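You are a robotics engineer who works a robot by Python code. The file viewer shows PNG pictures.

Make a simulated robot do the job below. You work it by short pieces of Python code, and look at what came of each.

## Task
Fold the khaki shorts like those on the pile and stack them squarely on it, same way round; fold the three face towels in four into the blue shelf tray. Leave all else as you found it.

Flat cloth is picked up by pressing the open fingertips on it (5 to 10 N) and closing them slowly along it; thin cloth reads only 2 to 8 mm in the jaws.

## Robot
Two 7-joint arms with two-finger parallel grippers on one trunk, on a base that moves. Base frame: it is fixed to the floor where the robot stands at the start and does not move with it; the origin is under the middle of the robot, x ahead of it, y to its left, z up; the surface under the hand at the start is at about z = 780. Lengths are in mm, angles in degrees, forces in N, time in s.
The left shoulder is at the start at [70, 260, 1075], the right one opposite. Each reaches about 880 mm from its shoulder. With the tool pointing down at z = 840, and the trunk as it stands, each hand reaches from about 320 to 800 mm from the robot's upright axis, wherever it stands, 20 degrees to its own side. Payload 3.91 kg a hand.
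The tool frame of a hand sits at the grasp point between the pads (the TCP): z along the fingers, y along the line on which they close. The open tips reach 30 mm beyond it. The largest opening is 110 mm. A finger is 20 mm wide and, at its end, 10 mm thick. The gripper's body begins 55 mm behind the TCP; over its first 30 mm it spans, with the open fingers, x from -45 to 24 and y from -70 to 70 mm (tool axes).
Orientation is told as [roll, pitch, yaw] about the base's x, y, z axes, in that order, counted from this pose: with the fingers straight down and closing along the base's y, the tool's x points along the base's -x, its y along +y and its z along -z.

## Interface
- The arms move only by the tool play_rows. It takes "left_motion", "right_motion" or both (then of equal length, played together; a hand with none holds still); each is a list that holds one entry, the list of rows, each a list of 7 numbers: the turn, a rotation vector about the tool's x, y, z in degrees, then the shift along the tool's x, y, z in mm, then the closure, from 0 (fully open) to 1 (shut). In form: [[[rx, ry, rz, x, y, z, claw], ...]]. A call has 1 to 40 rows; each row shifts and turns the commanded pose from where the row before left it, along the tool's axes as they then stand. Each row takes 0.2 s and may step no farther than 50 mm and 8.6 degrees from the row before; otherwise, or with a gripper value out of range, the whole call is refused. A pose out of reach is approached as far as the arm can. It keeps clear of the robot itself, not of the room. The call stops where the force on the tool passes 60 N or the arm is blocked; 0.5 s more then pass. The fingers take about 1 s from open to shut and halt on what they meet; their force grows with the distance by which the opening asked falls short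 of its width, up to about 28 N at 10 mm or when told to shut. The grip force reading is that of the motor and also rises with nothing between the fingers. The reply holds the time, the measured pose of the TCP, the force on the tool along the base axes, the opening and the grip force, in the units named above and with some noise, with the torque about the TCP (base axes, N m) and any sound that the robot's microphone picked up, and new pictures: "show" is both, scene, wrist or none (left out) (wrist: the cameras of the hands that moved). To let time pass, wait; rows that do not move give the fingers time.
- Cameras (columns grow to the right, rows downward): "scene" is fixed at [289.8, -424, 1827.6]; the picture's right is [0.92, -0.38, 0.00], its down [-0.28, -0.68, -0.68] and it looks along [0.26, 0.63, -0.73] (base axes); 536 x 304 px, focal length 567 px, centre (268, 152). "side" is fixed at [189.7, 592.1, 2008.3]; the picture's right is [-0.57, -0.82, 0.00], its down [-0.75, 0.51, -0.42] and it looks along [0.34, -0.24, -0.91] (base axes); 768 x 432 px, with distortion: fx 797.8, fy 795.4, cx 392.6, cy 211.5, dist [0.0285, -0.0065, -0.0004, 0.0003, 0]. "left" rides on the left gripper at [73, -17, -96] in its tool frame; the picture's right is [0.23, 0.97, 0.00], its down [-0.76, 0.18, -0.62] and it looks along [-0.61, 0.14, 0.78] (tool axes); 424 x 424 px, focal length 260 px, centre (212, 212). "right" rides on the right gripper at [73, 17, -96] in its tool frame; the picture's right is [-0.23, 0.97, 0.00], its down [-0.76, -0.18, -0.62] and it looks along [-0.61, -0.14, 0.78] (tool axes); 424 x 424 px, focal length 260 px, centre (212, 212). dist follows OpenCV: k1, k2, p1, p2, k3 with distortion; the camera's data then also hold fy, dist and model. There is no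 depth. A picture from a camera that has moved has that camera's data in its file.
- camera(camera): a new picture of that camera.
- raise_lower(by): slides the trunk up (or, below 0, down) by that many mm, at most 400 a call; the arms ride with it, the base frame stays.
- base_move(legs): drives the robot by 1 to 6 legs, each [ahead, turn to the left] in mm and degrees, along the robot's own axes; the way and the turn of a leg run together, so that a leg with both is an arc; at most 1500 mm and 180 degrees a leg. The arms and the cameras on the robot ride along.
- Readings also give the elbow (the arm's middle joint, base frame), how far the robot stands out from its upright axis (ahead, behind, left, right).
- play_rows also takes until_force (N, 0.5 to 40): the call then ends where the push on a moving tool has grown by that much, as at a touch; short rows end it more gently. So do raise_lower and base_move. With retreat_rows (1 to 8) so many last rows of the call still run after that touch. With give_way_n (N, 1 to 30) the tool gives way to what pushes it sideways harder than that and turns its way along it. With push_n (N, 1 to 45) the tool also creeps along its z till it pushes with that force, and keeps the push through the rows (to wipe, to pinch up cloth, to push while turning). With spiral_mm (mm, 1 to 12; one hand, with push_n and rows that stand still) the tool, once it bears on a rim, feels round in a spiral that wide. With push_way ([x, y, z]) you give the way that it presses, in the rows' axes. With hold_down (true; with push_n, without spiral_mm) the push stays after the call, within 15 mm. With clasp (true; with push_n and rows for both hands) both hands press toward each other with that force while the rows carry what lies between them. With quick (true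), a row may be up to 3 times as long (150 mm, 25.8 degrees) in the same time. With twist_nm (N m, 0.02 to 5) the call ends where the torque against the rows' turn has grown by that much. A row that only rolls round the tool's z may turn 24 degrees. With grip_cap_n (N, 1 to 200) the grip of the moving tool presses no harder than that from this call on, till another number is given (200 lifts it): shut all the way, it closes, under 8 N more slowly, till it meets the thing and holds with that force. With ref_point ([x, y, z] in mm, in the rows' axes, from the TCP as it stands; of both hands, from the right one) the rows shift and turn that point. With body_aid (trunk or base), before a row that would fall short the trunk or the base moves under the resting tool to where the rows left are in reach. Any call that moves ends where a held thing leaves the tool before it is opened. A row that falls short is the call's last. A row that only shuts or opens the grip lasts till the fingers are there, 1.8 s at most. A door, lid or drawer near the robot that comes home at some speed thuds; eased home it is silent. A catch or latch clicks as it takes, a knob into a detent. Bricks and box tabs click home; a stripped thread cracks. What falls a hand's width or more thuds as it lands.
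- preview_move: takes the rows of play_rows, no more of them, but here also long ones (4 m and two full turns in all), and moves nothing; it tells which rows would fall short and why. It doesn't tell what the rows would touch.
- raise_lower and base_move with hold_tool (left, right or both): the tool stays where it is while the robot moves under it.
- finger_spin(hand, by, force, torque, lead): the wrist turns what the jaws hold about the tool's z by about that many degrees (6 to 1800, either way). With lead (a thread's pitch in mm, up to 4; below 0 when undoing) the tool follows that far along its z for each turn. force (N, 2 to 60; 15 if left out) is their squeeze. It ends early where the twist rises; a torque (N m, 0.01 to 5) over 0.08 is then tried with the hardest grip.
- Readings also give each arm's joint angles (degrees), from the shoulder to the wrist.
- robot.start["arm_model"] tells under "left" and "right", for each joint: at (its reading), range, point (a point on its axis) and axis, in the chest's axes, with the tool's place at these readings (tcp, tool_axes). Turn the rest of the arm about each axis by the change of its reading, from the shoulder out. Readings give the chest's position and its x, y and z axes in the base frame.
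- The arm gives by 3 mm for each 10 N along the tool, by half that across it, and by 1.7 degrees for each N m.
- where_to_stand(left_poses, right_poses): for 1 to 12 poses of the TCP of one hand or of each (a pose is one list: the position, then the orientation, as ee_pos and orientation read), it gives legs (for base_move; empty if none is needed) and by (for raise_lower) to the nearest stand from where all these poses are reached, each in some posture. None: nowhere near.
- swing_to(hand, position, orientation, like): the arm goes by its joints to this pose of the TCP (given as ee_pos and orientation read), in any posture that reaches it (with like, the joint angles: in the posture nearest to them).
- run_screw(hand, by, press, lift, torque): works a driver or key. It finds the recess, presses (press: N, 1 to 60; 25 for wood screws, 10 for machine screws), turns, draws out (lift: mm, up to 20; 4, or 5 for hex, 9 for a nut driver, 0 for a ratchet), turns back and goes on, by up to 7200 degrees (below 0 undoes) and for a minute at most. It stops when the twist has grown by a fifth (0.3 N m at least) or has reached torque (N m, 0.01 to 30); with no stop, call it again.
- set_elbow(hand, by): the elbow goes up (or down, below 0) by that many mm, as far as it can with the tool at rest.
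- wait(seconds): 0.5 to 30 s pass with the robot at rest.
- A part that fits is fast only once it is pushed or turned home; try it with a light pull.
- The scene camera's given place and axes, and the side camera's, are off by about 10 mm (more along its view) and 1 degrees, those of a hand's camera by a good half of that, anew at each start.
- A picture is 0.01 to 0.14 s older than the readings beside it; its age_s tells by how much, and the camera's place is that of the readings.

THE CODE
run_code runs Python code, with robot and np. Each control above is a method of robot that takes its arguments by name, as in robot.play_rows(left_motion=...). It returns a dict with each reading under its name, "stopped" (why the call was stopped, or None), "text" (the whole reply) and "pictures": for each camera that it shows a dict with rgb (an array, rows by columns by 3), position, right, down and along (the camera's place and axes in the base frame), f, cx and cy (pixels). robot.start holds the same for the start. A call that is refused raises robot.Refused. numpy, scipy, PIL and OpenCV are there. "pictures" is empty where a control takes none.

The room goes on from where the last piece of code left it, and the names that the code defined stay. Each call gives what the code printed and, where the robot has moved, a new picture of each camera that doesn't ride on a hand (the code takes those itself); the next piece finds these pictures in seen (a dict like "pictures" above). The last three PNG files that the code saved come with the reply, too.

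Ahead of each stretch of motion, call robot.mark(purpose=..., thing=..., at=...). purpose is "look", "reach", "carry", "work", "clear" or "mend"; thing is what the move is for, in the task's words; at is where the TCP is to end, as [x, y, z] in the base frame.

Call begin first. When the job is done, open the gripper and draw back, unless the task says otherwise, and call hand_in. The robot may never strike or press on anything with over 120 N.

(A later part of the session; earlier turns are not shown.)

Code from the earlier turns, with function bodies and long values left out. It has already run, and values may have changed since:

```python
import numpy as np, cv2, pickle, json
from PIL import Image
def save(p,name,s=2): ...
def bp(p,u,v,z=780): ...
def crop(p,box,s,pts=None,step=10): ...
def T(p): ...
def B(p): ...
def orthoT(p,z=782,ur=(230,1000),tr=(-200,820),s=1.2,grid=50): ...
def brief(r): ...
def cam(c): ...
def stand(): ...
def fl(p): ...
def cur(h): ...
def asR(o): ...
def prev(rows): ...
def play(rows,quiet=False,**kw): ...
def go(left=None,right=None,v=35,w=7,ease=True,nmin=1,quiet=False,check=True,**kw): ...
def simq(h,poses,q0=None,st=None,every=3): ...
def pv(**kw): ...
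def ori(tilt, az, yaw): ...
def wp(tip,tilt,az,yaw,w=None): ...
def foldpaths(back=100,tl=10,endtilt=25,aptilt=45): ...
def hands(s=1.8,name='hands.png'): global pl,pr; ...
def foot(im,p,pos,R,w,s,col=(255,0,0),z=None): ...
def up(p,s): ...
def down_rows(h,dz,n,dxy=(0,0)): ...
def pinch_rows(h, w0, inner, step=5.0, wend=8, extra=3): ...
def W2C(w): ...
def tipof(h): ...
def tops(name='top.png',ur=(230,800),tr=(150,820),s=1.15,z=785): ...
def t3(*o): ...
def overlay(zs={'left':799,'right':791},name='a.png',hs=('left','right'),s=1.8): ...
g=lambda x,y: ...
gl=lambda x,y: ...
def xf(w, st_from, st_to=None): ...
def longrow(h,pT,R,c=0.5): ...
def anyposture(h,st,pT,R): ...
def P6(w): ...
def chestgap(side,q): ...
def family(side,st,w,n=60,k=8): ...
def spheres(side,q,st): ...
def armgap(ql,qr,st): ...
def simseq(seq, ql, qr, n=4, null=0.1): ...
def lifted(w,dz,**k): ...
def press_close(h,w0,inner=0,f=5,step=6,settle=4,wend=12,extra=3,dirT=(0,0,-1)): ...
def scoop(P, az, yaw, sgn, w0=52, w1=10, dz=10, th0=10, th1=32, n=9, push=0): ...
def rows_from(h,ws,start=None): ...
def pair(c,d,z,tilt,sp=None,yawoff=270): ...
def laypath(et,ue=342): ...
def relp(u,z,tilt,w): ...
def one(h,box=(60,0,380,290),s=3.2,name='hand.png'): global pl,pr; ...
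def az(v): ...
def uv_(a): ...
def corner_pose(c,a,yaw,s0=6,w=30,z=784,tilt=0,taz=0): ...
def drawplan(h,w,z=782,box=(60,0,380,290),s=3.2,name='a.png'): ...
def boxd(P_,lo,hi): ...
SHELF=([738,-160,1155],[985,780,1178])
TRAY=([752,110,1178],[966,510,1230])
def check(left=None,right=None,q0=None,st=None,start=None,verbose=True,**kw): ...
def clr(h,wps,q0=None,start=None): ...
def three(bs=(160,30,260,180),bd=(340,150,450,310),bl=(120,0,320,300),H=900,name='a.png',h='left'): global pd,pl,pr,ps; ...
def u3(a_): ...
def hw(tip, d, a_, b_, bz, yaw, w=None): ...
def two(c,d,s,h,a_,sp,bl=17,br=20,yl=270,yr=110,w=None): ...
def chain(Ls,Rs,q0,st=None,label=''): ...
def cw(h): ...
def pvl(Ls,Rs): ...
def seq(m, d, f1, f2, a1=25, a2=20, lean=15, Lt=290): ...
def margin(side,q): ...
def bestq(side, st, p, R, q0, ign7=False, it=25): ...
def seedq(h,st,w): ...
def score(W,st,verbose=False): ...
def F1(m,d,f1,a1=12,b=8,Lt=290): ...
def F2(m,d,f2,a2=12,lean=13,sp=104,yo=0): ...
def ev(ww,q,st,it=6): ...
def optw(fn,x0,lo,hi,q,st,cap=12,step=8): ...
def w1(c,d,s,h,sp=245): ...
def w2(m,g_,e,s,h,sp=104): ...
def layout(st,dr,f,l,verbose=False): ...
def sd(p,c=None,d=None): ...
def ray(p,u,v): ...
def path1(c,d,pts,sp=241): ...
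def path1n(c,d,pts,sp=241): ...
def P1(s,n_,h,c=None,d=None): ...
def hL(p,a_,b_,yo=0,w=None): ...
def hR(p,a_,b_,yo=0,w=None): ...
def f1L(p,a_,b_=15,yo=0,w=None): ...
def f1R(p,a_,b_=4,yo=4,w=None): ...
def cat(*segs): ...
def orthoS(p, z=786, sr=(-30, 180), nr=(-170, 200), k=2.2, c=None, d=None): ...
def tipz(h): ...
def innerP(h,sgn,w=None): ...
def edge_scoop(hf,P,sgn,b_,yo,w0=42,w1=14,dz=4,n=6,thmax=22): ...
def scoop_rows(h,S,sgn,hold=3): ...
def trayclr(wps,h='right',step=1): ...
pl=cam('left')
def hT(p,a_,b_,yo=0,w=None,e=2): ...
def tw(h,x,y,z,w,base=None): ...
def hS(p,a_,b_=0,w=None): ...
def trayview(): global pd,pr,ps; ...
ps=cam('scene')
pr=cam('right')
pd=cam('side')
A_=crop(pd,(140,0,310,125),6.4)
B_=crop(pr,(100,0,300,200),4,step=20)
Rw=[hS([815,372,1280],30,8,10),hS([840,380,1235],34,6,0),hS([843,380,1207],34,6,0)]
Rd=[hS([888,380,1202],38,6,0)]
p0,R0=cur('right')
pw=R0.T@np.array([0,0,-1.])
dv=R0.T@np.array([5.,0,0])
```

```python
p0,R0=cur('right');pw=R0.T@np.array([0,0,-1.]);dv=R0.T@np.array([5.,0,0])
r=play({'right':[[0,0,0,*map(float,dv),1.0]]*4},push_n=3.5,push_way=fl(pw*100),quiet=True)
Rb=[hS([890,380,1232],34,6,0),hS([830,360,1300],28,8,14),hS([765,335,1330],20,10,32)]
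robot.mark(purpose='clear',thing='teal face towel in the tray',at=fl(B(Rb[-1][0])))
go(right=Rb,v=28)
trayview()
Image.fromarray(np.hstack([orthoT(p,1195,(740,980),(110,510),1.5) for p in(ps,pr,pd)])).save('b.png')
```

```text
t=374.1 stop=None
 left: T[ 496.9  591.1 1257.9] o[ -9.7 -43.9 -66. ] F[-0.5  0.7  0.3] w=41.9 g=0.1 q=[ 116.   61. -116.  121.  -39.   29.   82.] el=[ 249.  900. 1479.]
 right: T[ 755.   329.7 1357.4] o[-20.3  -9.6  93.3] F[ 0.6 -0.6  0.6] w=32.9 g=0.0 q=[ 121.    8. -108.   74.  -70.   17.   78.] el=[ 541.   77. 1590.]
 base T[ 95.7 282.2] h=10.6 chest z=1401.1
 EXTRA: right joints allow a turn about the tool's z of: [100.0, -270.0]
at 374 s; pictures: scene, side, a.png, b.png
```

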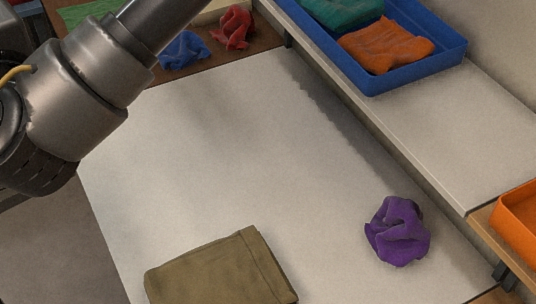

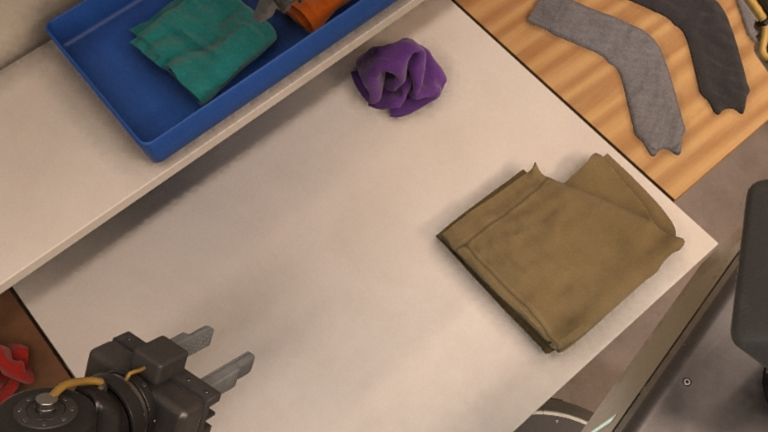

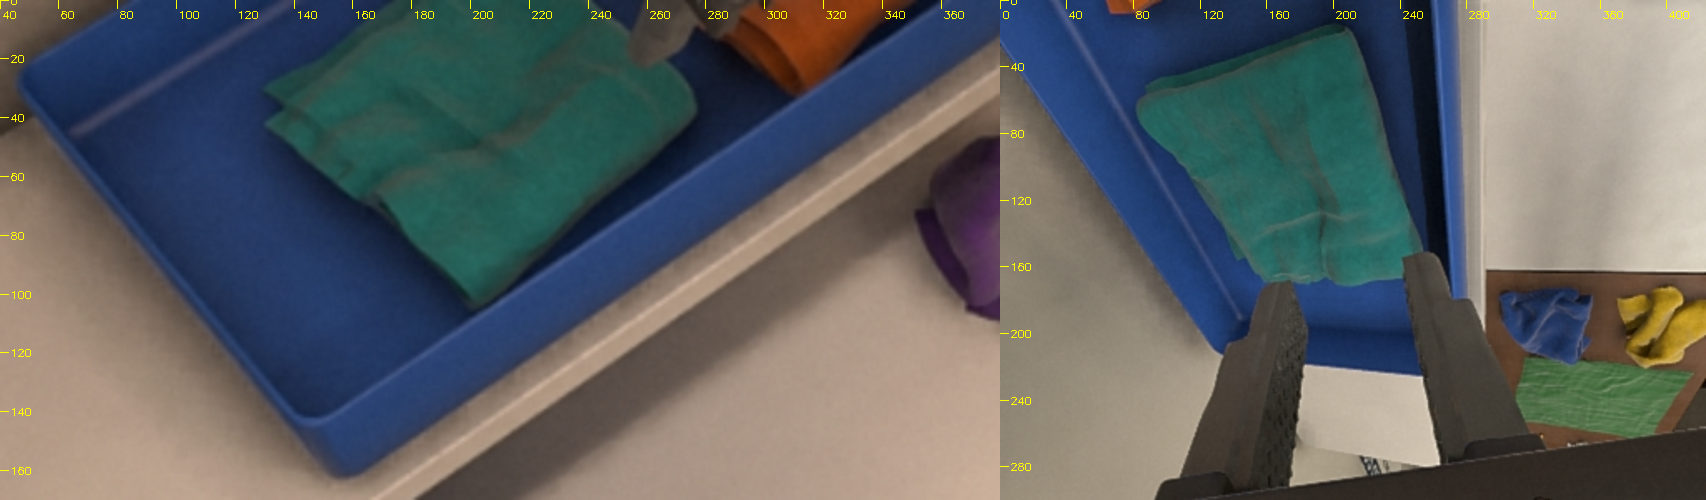

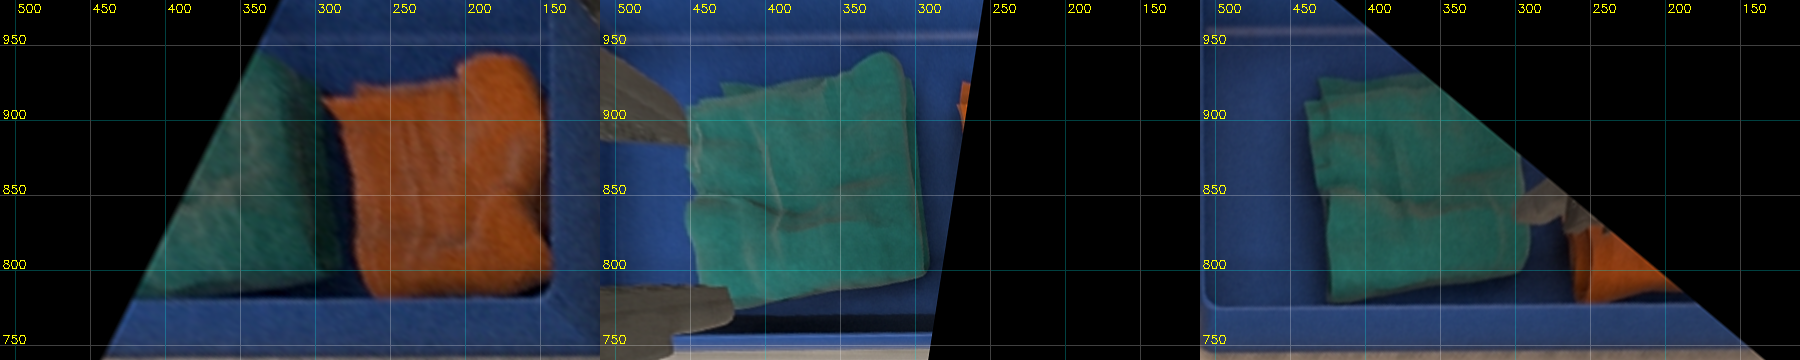

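```python
print(T(bp(pd,390,116,784)),T(bp(pd,437,97,784)),T(bp(pd,391,109,784)))
Rw=[wp([680,240,1320],20,10,118,32),wp([650,130,1255],22,3,155,32),wp([660,88,1190],25,0,178,32)]
qq=check(right=Rw);print(pv(right=Rw))
st2=(*stand()[:3],1126.)
w_=wp([660,88,915],25,0,178,32)
for cz in(1400,1330,1260,1190,1126):
    a_,ra=spheres('right',qq['right'],(*stand()[:3],cz));print(cz,(boxd(a_,*SHELF)-ra).min().round(),(boxd(a_,*TRAY)-ra).min().round())
```

```text
[812.8 104.3 784. ] [788.6  13.6 784. ] [822.8  93.6 784. ]
n 16 err 0.0 armgap 296.0 @ 0 shelf L/R [215.  72.] table [448. 406.] 
 qL [ 116.   61. -116.  121.  -39.   29.   82.] qR [ 122.   39. -122.  128.  -69.  -13.    7.]
every row is in reach
1400 71.0 83.0
1330 74.0 74.0
1260 45.0 66.0
1190 47.0 79.0
1126 88.0 121.0
at 374 s; pictures: scene, side
```

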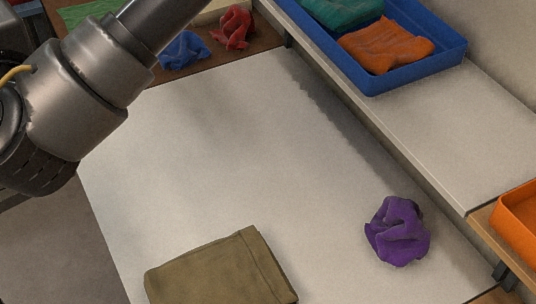

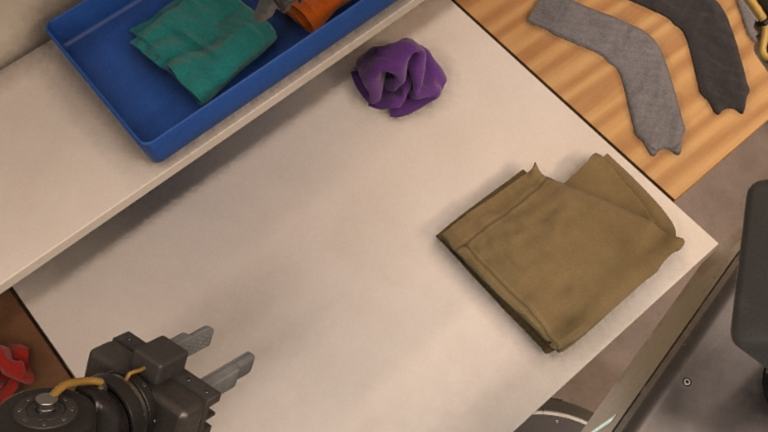

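```python
robot.mark(purpose='reach',thing='purple face towel corner',at=fl(B([805,85,815])))
go(right=Rw,v=38,quiet=True)
brief(robot.raise_lower(by=-275))
Rw=[wp([785,88,865],24,0,175,32)]
qq=check(right=Rw)
go(right=Rw,v=30)
one('right',box=(0,0,424,300),s=3)
```

```text
t=381.7 stop=None
 left: T[496.7 590.4 983.6] o[ -9.7 -43.9 -66. ] F[-0.6  1.   0.3] w=41.9 g=0.1 q=[ 116.   61. -116.  121.  -39.   29.   82.] el=[ 249.  900. 1204.]
 right: T[646.6  87.7 943.9] o[ -0.9  25.3 177.8] F[ 0.6 -0.3  0.1] w=32.9 g=0.0 q=[ 122.   39. -123.  129.  -68.  -13.    8.] el=[ 520. -127. 1278.]
 base T[ 95.7 282.2] h=10.6 chest z=1126.9
n 7 err 0.0 armgap 411.0 @ 0 shelf L/R [202.  -9.] table [173.  80.] 
 qL [ 116.   61. -116.  121.  -39.   29.   82.] qR [ 107.   37. -118.   96.  -62.  -10.  -16.]
t=384.0 stop=None
 left: T[496.6 590.7 983. ] o[ -9.7 -43.9 -66. ] F[-0.8  0.7  0.3] w=41.9 g=0.1 q=[ 116.   61. -116.  121.  -39.   29.   82.] el=[ 249.  900. 1203.]
 right: T[772.7  87.9 892.6] o[ -2.2  23.8 174.6] F[ 0.6 -0.3  0.3] w=32.9 g=0.0 q=[ 111.   35. -124.   97.  -58.   -8.  -14.] el=[ 553.  -98. 1225.]
 base T[ 95.7 282.2] h=10.6 chest z=1125.0
 EXTRA: right joints allow a turn about the tool's z of: [190.0, -160.0]
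at 384 s; pictures: scene, side, hand.png
```

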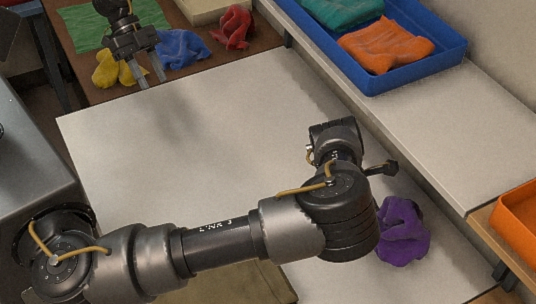

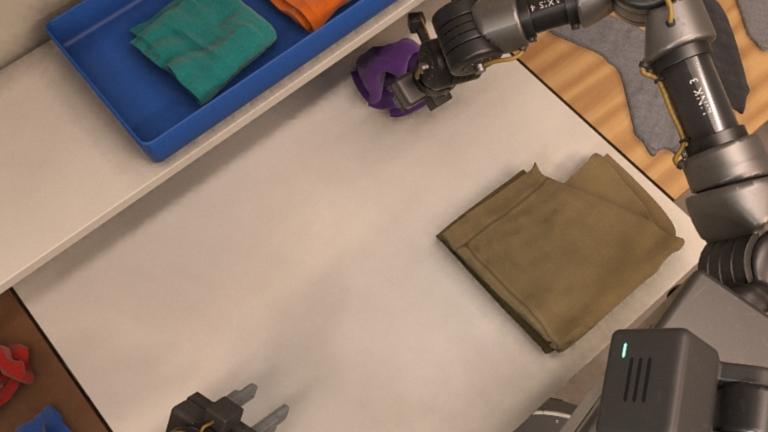

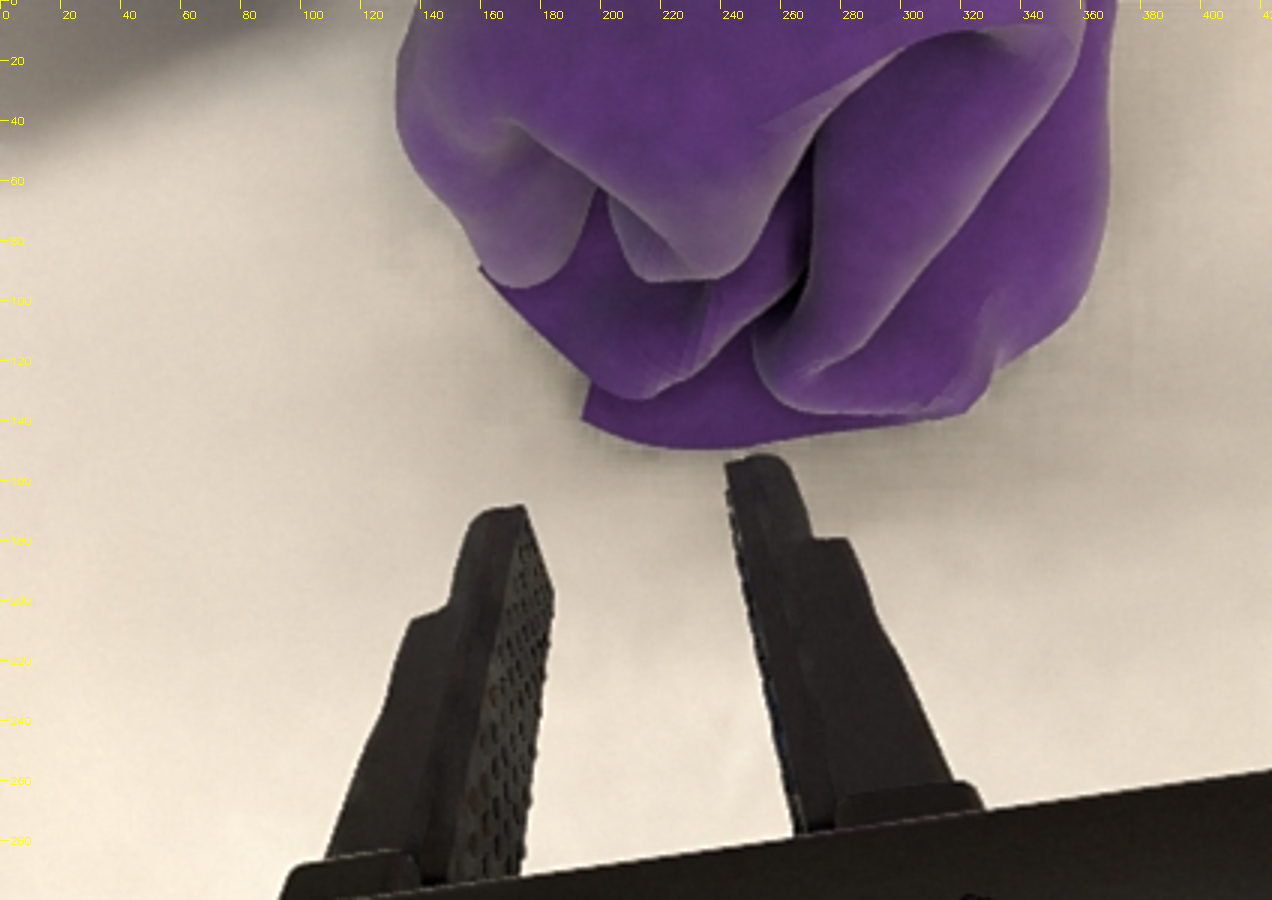

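```python
cP=t3((pr,193.7,139.7),(pd,390,116.3))
F1_=t3((pr,212,132.5),(pd,397,108));F2_=t3((pr,262,134),(pd,414,98));c2=t3((pr,159.5,89),(pd,368,105))
Image.fromarray(np.hstack([orthoT(p,784,(770,900),(10,150),4.6) for p in(pr,pd,ps)])).save('b.png')
Image.fromarray(crop(pr,(145,60,300,165),8)).save('a.png')
```

```text
[810.1 104.9 786.3] [array([-1.3, -1. ]), array([0.7, 0.2])]
[810.9  87.9 795.8] [array([-1.4, -1. ]), array([0.7, 0.1])]
[800.2  54.3 808.7] [array([-4.8, -1.8]), array([ 2.1, -0.2])]
[855.1 119.8 784.2] [array([-0.6, -0.7]), array([0.3, 0.2])]
at 384 s; pictures: b.png, a.png
```

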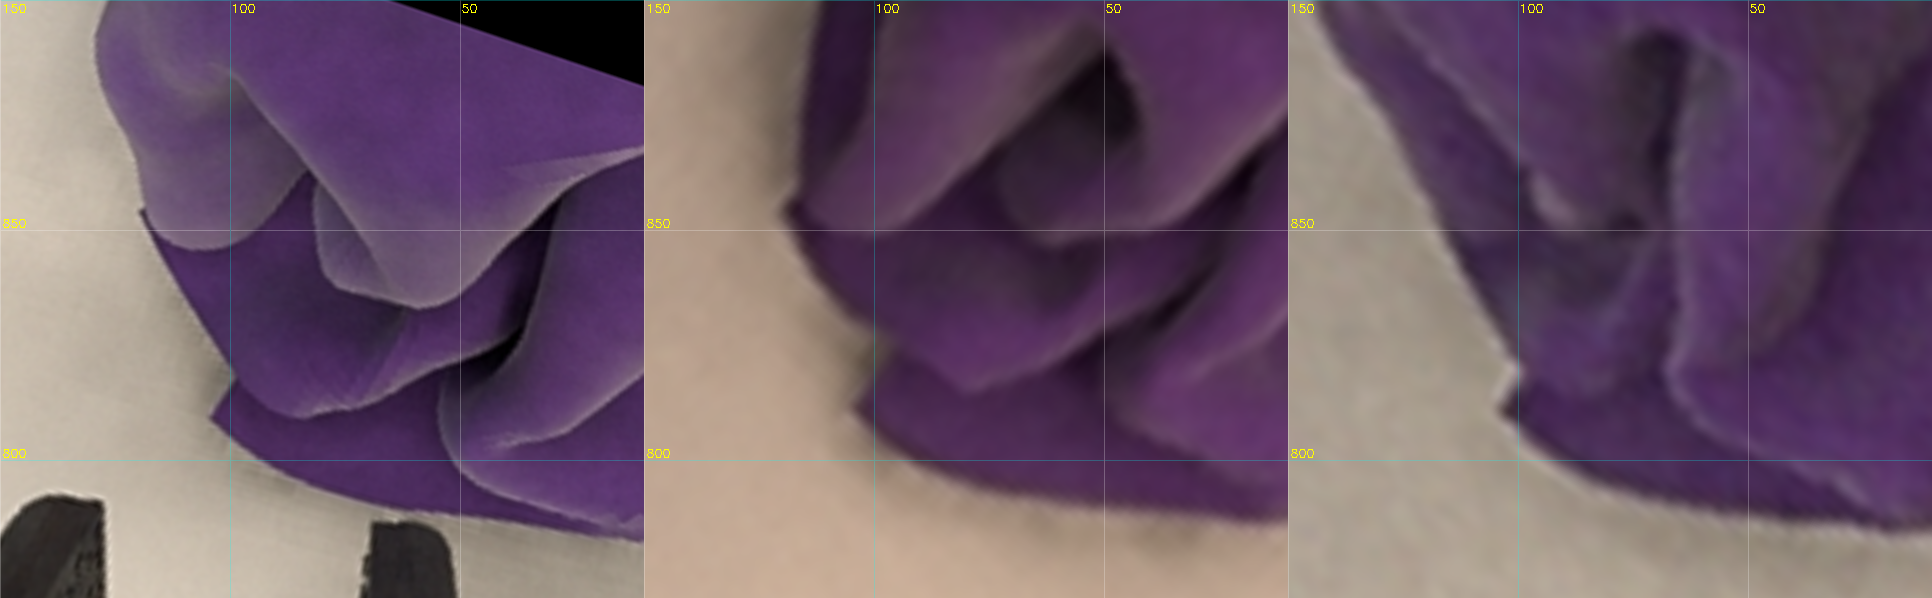

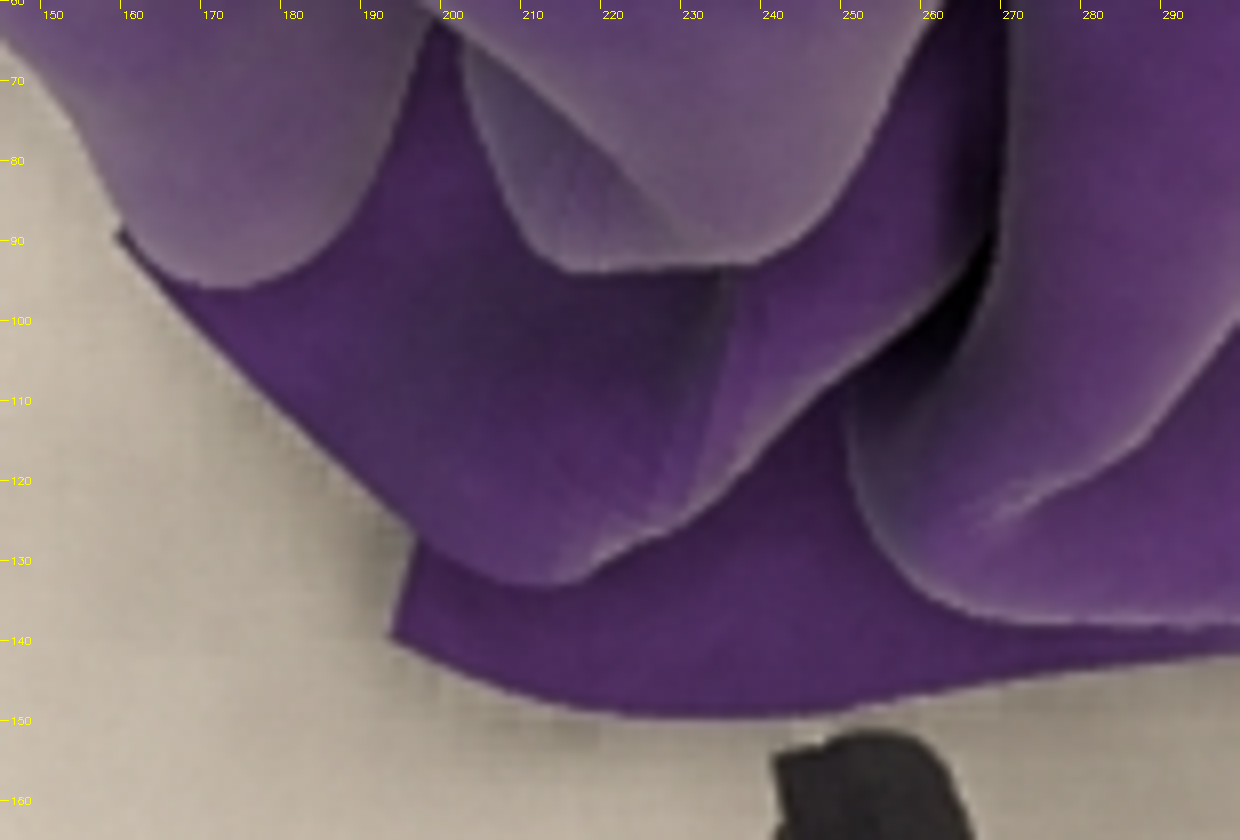

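```python
def hP(p,a_,b_,yo=0,w=None,e=-92): return hw(p,e,a_,b_,e+90,e+270+yo,w)
Rw=[hP([776,100,812],3,19,0,36),hP([791,101,789],3,13,0,36),hP([811,101,787.5],3,11,0,36),hP([809,93,787],4,11,0,36)]
clr('right',Rw);print(pv(right=Rw))
drawplan('right',Rw[-1],z=784,box=(145,60,300,165),s=7)
```

```text
[773.  88. 893.] [ 110.   36. -123.   97.  -59.   -9.  -15.] clr -8 13 [ 695.   76. 1146.]
[770.  92. 883.] [ 108.   35. -122.   96.  -61.   -9.  -15.] clr -7 13 [ 697.   83. 1137.]
[767.  98. 863.] [ 106.   33. -121.   94.  -62.   -9.  -16.] clr -1 13 [ 702.   95. 1120.]
[766. 102. 839.] [ 103.   31. -121.   90.  -63.   -8.  -19.] clr 10 13 [ 712.  107. 1099.]
[784. 103. 819.] [  99.   27. -120.   79.  -63.   -0.  -26.] clr 19 13 [ 743.  109. 1084.]
[805. 103. 818.] [  98.   24. -120.   69.  -64.    5.  -31.] clr 18 13 [ 766.  110. 1085.]
[803.  95. 817.] [  98.   25. -120.   69.  -65.    4.  -32.] clr 19 13 [ 766.  107. 1084.]
every row is in reach
at 384 s; pictures: scene, side, a.png
```

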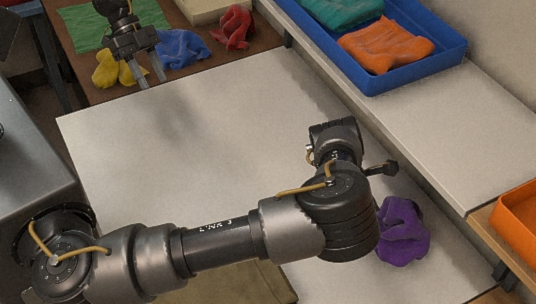

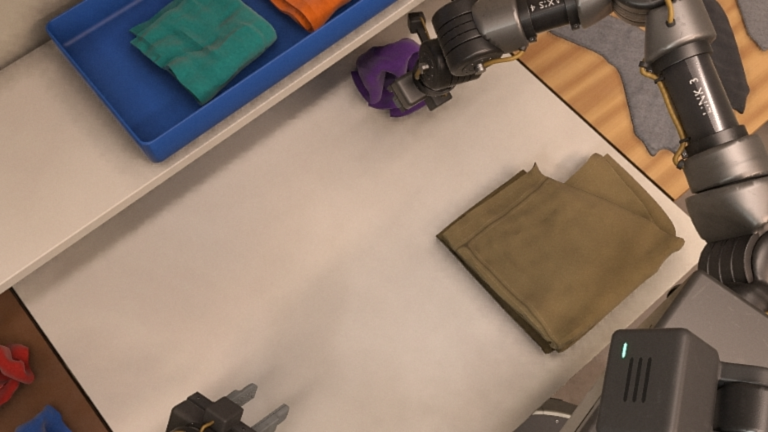

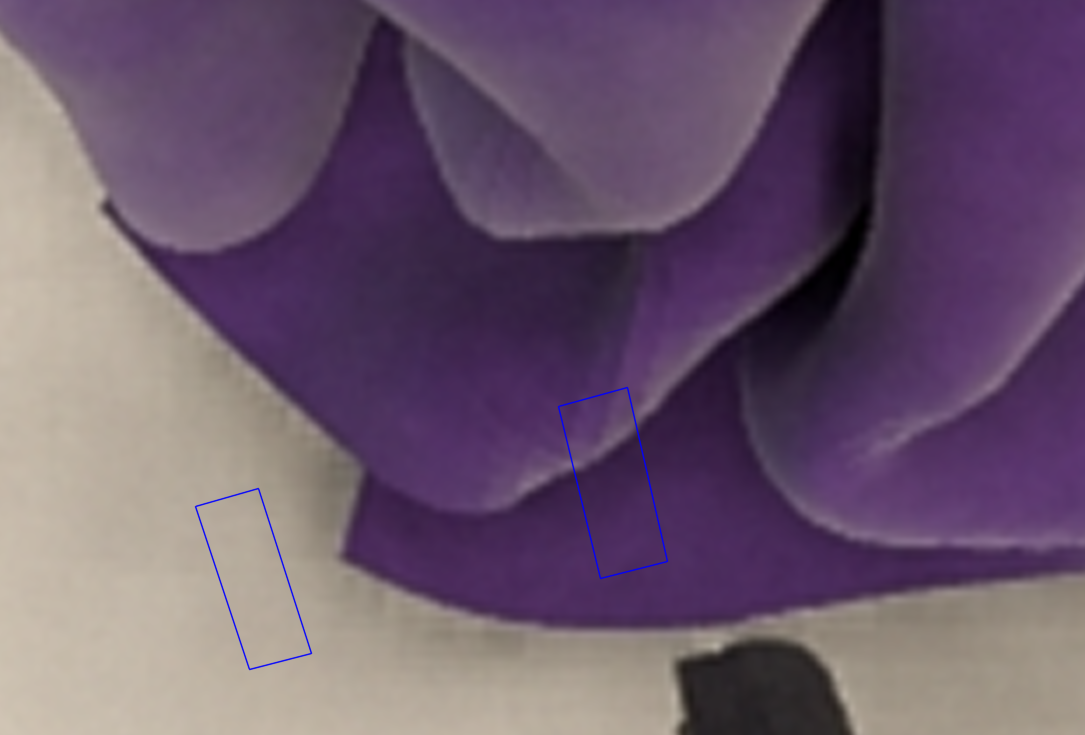

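```python
Rw=[hP([772,103,815],3,20,0,36),hP([790,104,789.5],3,13,0,36),hP([814,104,788],3,11,0,36),hP([808,93,787],4,11,0,36)]
r1=cat((None,Rw[:2],dict(v=22)),(None,Rw[2:],dict(v=8,ease=False)))
robot.mark(purpose='reach',thing='purple face towel corner',at=fl(B(Rw[-1][0])))
play(r1);print(tipz('right'))
pr=cam('right');pd=cam('side')
A_=crop(pr,(90,60,330,290),3.4,step=20);B_=crop(pd,(350,50,450,140),782/90)
hh=min(A_.shape[0],B_.shape[0]);Image.fromarray(np.hstack([A_[:hh],B_[:hh]])).save('a.png')
```

```text
t=387.0 stop=None
 left: T[496.7 590.9 982.9] o[ -9.7 -43.9 -66. ] F[-0.8  0.6  0. ] w=41.9 g=0.1 q=[ 116.   61. -116.  121.  -39.   29.   82.] el=[ 249.  900. 1203.]
 right: T[802.3  95.3 817.9] o[  3.9  10.7 178.9] F[0.6 0.  0.1] w=35.9 g=0.1 q=[  99.   24. -124.   71.  -62.    6.  -30.] el=[ 585.  -27. 1167.]
 base T[ 95.7 282.2] h=10.6 chest z=1125.5
 EXTRA: right joints allow a turn about the tool's z of: [210.0, -150.0]
{1: np.float64(7.8), -1: np.float64(4.9)}
at 387 s; pictures: scene, side, a.png
```

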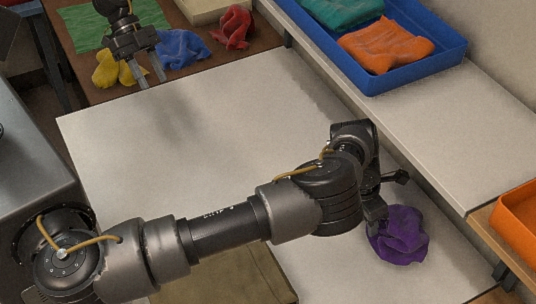

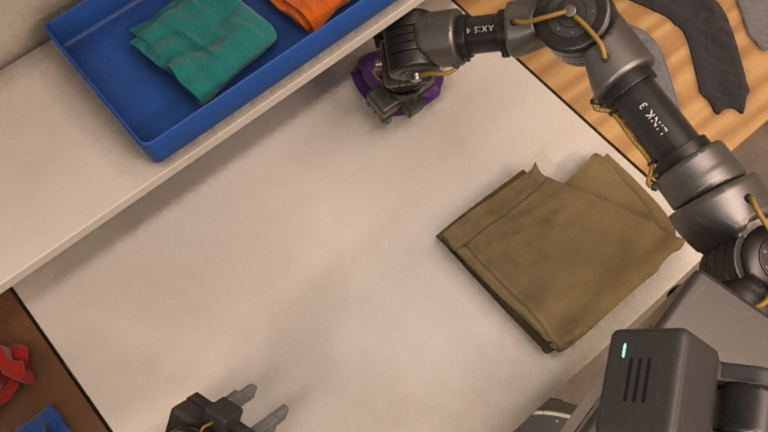

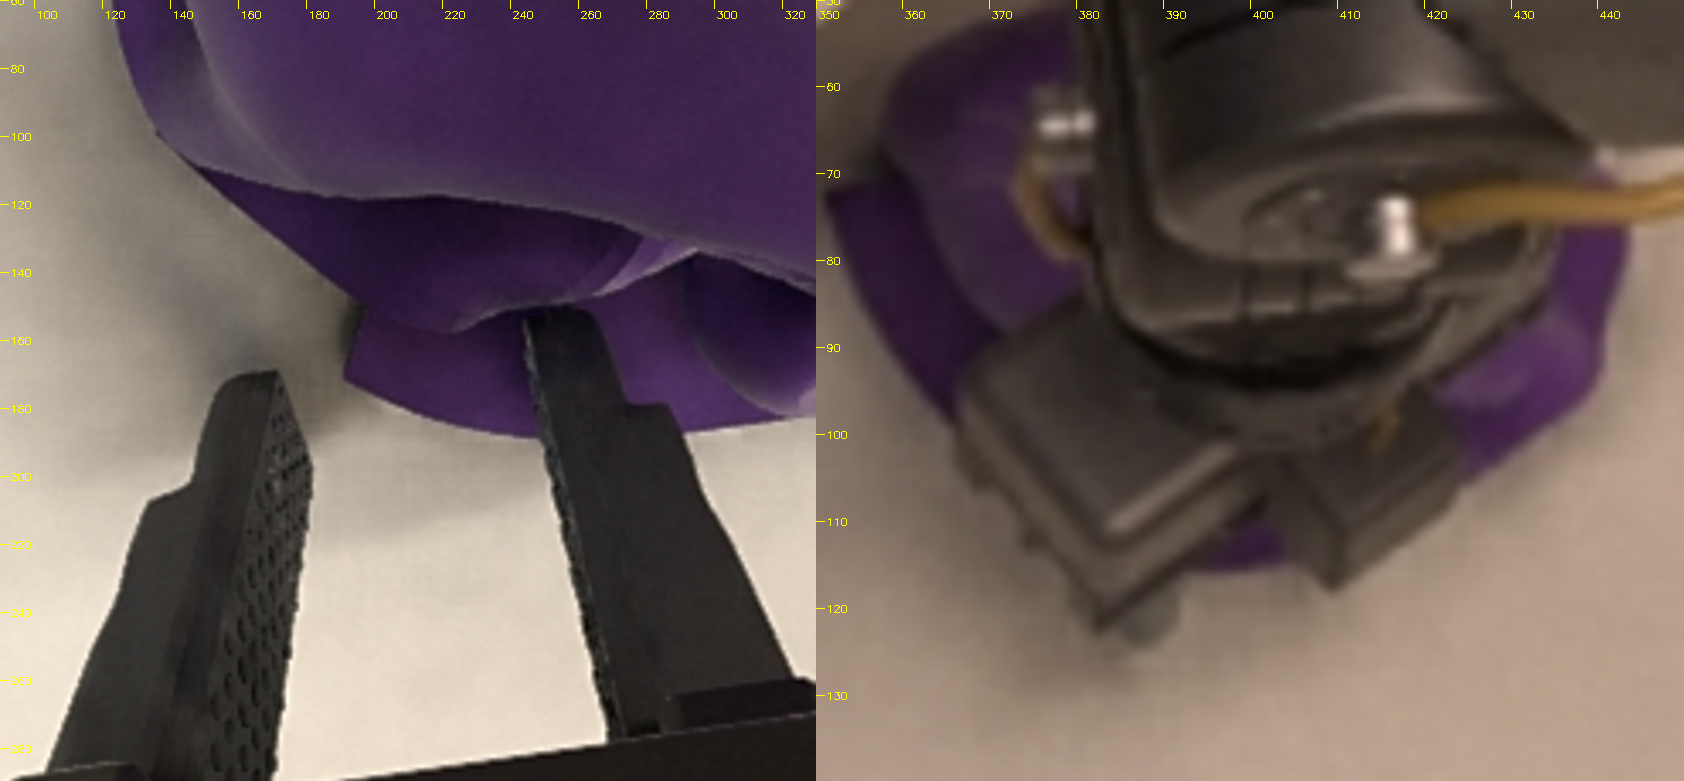

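```python
print(T(bp(pr,191,171,786)),T(bp(pr,222,157,796)),T(bp(pr,240,188.5,784)),innerP('right',1))
Pi=innerP('right',1,36)+[-1.5,-1.5,-2]
S=edge_scoop(hP,Pi,+1,10.5,0,w0=36,w1=12,dz=3,n=6)
rr=rows_from('right',[S[0]])+[[0,0,0,0,0,0,W2C(36)]]*3+rows_from('right',S[1:],start=S[0][:2])+[[0,0,0,0,2,0,1.0]]+[[0,0,0,0,0,0,1.0]]*3
pw=cur('right')[1].T@np.array([0,0,-1.])
r=play({'right':rr},push_n=7,push_way=fl(pw*100));print(tipz('right'))
one('right',box=(90,60,330,290),s=3.4)
```

```text
[812.4 102.8 786. ] [818.6  84.6 796. ] [794.3  78.4 784. ] [807.3  75.2 789.7]
t=389.8 stop=None
 left: T[495.9 591.1 983.2] o[ -9.6 -44.  -66. ] F[-0.8  0.7  0. ] w=41.9 g=0.1 q=[ 116.   61. -116.  121.  -39.   29.   82.] el=[ 249.  900. 1203.]
 right: T[800.6  83.2 812.9] o[  8.9  11.  179.5] F[0.9 0.7 8.1] w=5.6 g=5.1 q=[  99.   23. -126.   70.  -64.    5.  -30.] el=[ 587.  -16. 1164.]
 base T[ 95.7 282.2] h=10.5 chest z=1125.5
 EXTRA: right joints allow a turn about the tool's z of: [210.0, -150.0]
{1: np.float64(2.3), -1: np.float64(0.3)}
at 390 s; pictures: scene, side, hand.png
```

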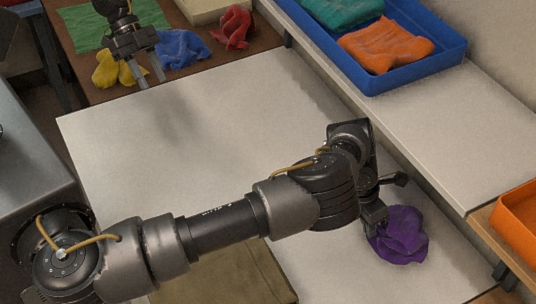

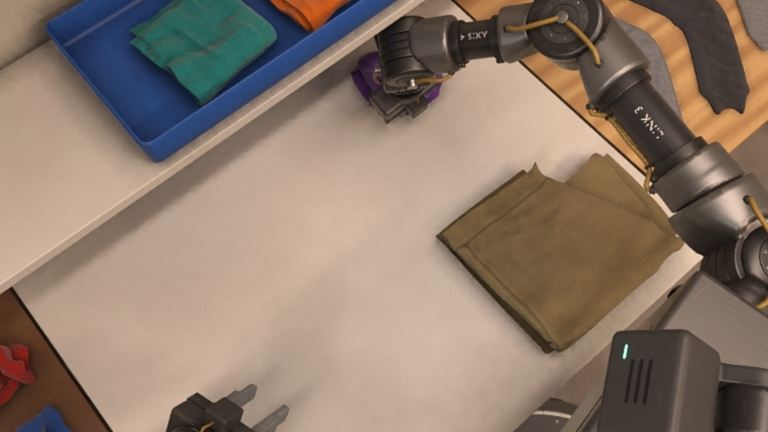

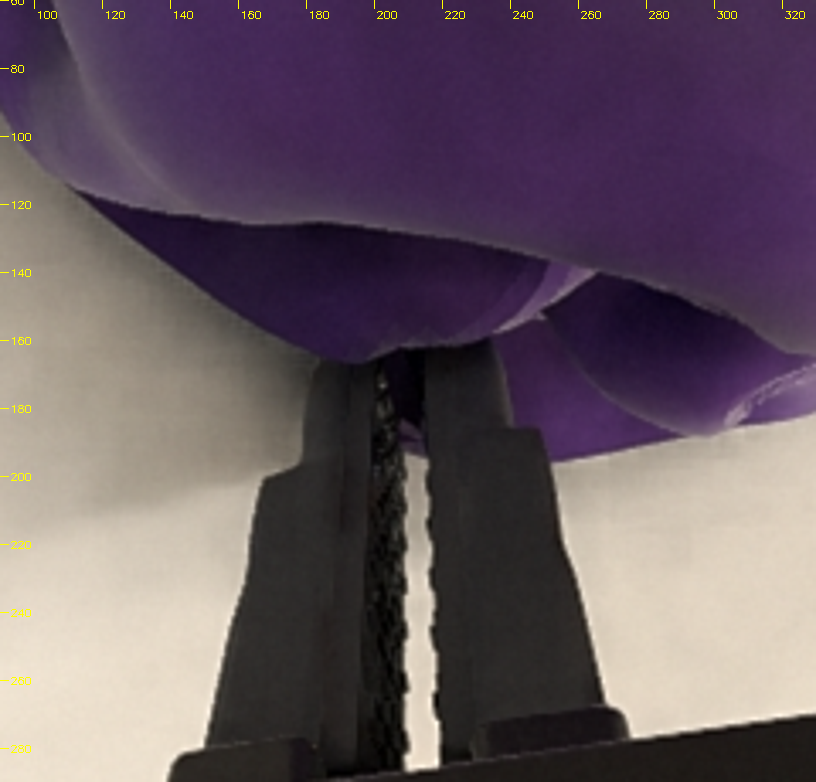

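```python
Rw=[wp([765,85,792],20,-15,182),wp([715,110,835],24,5,205),wp([665,175,950],27,35,255),wp([600,255,1110],34,65,295),wp([548,295,1238],44,84,309),wp([540,300,1250],45,85,310)]
Lw=[wp([500,568,961],46,-80,-71,42),wp([501,560,965],50,-81,-73,42),wp([503,540,975],60,-84,-79,42),wp([506,510,988],72,-88,-86,42),wp([509,482,1000],84,-93,-93,42),wp([510,478,1002],85,-94,-94,42)]
qq=check(left=Lw,right=Rw);t_=pv(left=Lw,right=Rw);print(t_);clr('right',Rw[:3])
```

```text
n 25 err 0.0 armgap 276.0 @ 20 shelf L/R [182.  25.] table [135.  -4.] 
 qL [ 80.  57. -92. 110. -10.  49.  70.] qR [ 135.   39.  -84.  111.  -54.   35. -105.]
every row is in reach
[801.  83. 813.] [  99.   23. -125.   69.  -65.    4.  -30.] clr 25 13 [ 764.  117. 1078.]
[788.  84. 814.] [  99.   26. -122.   76.  -65.   -1.  -28.] clr 25 13 [ 748.  111. 1078.]
[763.  86. 819.] [ 100.   31. -120.   89.  -64.   -9.  -23.] clr 27 13 [ 715.  102. 1079.]
[741.  91. 827.] [ 101.   34. -119.   98.  -64.  -15.  -23.] clr 35 13 [ 687.   97. 1084.]
[724.  97. 839.] [ 102.   36. -118.  104.  -64.  -17.  -26.] clr 41 13 [ 668.   95. 1094.]
[711. 103. 852.] [ 104.   37. -117.  109.  -64.  -19.  -30.] clr 48 13 [ 651.   94. 1106.]
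[700. 110. 866.] [ 105.   39. -116.  113.  -64.  -19.  -35.] clr 55 13 [ 638.   93. 1118.]
[691. 117. 880.] [ 106.   39. -115.  116.  -65.  -19.  -39.] clr 62 13 [ 627.   93. 1131.]
[682. 125. 894.] [ 108.   40. -114.  118.  -65.  -18.  -44.] clr 71 13 [ 616.   94. 1145.]
[673. 132. 910.] [ 110.   40. -113.  121.  -65.  -17.  -49.] clr 80 13 [ 606.   94. 1159.]
[666. 140. 925.] [ 111.   41. -112.  122.  -65.  -15.  -54.] clr 88 13 [ 598.   95. 1174.]
[660. 148. 941.] [ 113.   41. -111.  124.  -65.  -13.  -59.] clr 94 24 [ 665.  182. 1063.]
[656. 157. 958.] [ 115.   41. -109.  124.  -65.  -10.  -65.] clr 88 24 [ 655.  193. 1079.]
[654. 164. 971.] [ 116.   41. -108.  124.  -64.   -8.  -70.] clr 86 24 [ 649.  201. 1092.]
[653. 167. 978.] [ 116.   41. -108.  123.  -64.   -6.  -72.] clr 84 24 [ 646.  205. 1098.]
at 390 s; pictures: scene, side
```

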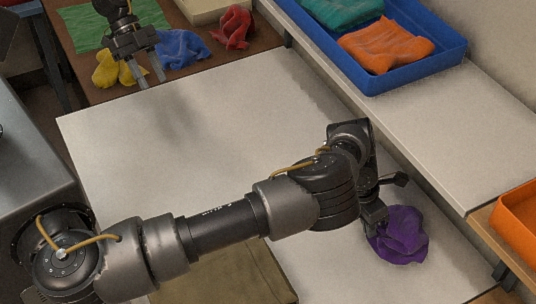

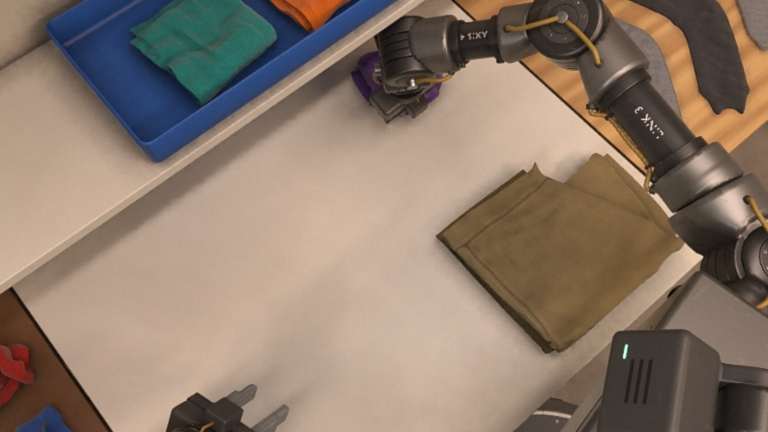

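```python
robot.mark(purpose='carry',thing='purple face towel, lifted by a corner to hang free',at=fl(B(Rw[-1][0])))
go(left=Lw,right=Rw,v=28)
robot.wait(seconds=2.5)
three(bs=(150,30,270,180),bd=(330,140,470,320),bl=(80,0,340,300),H=700)
```

```text
t=395.5 stop=None
 left: T[ 512.8  508.7 1004.4] o[ -3.4 -85.  -90.9] F[-0.4  0.9 -0.2] w=41.9 g=0.0 q=[  90.   56. -109.  111.    2.   49.   74.] el=[ 298.  886. 1115.]
 right: T[ 541.5  278.6 1270.4] o[ 34.9  30.3 -40.5] F[ 0.  -1.2  0.6] w=3.1 g=27.9 q=[ 141.   39.  -95.  112.  -44.   37. -103.] el=[ 447. -135. 1368.]
 base T[ 95.7 282.2] h=10.6 chest z=1126.1
 EXTRA: left joints allow a turn about the tool's z of: [250.0, -100.0] | right joints allow a turn about the tool's z of: [280.0, -70.0]
at 399 s; pictures: scene, side, a.png
```

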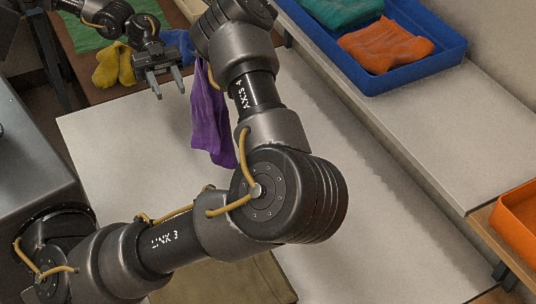

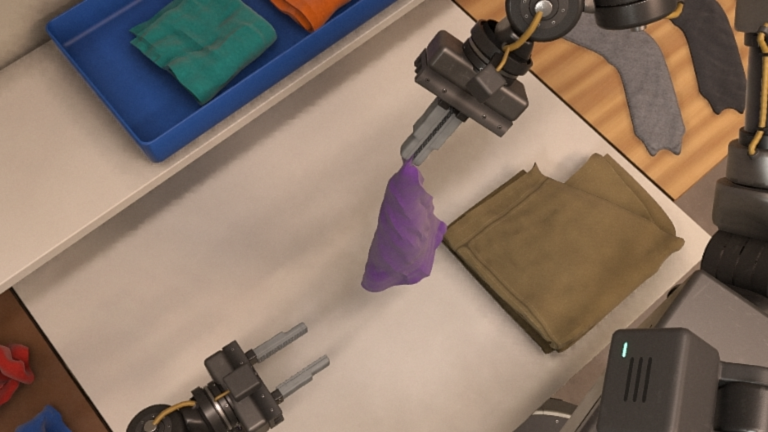

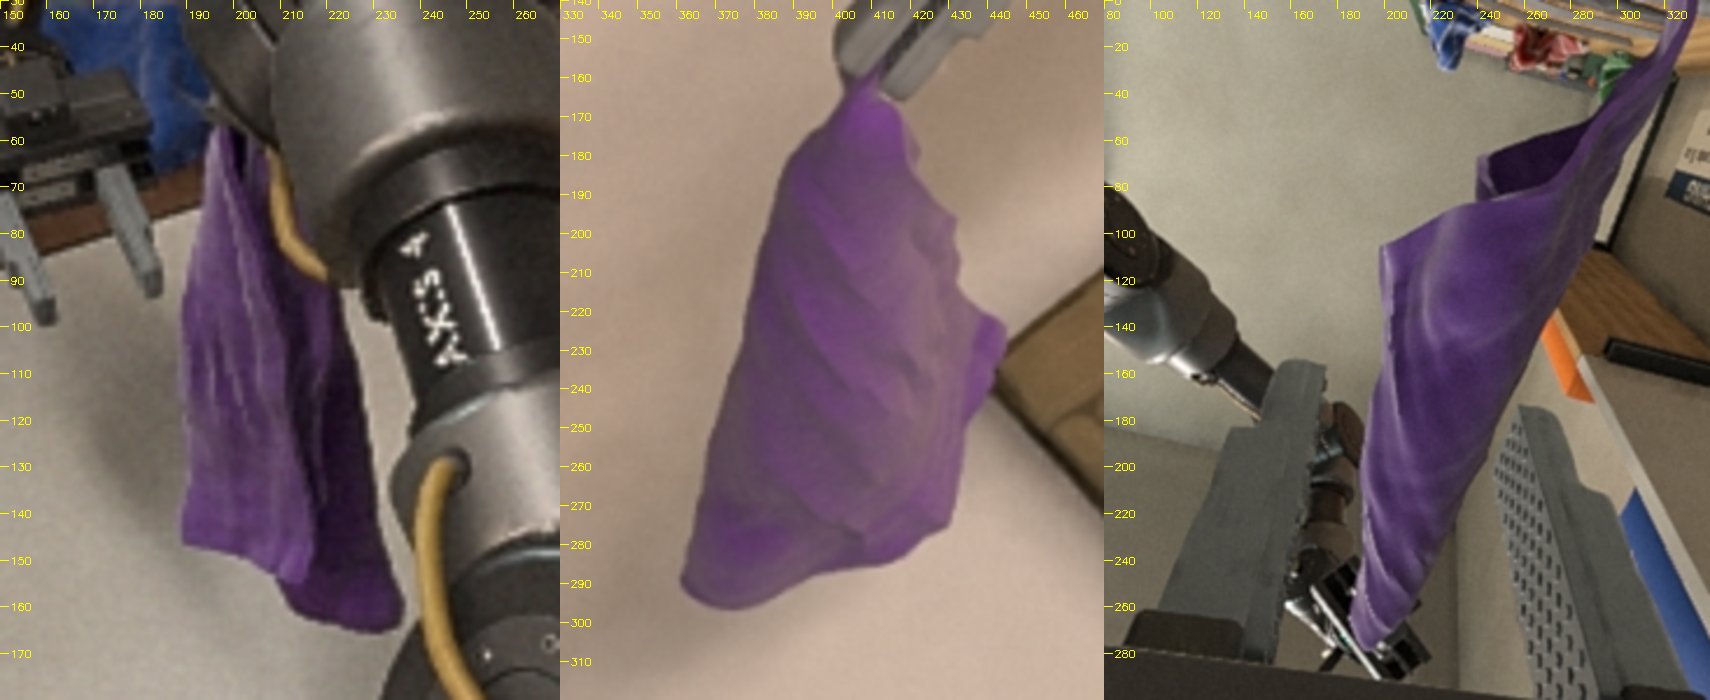

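```python
pr=cam('right');save(pr['rgb'],'b.png',2.2)
three(bs=(170,40,250,175),bd=(345,140,460,310),bl=(160,0,360,300),H=820)
A0=tipof('right');print(A0)
X1=t3((ps,215,154),(pd,444,226),(pl,241,68));X2=t3((ps,189,146),(pd,430,275),(pl,199,106));print(np.linalg.norm(X1-A0),np.linalg.norm(X2-A0),az(X1-X2))
```

```text
[ 543.3  300.4 1248.4]
[527.  255.5 981. ] [array([ 5.6, 10. ]), array([-6.9, 11.3]), array([-3.9, 19.4])]
[ 485.3  307.7 1003.9] [array([1.6, 0.4]), array([-0.7,  0.8]), array([-2.5,  0.7])]
271.6612452031471 251.48660593458627 -51.36004162030029
at 402 s; pictures: b.png, a.png
```

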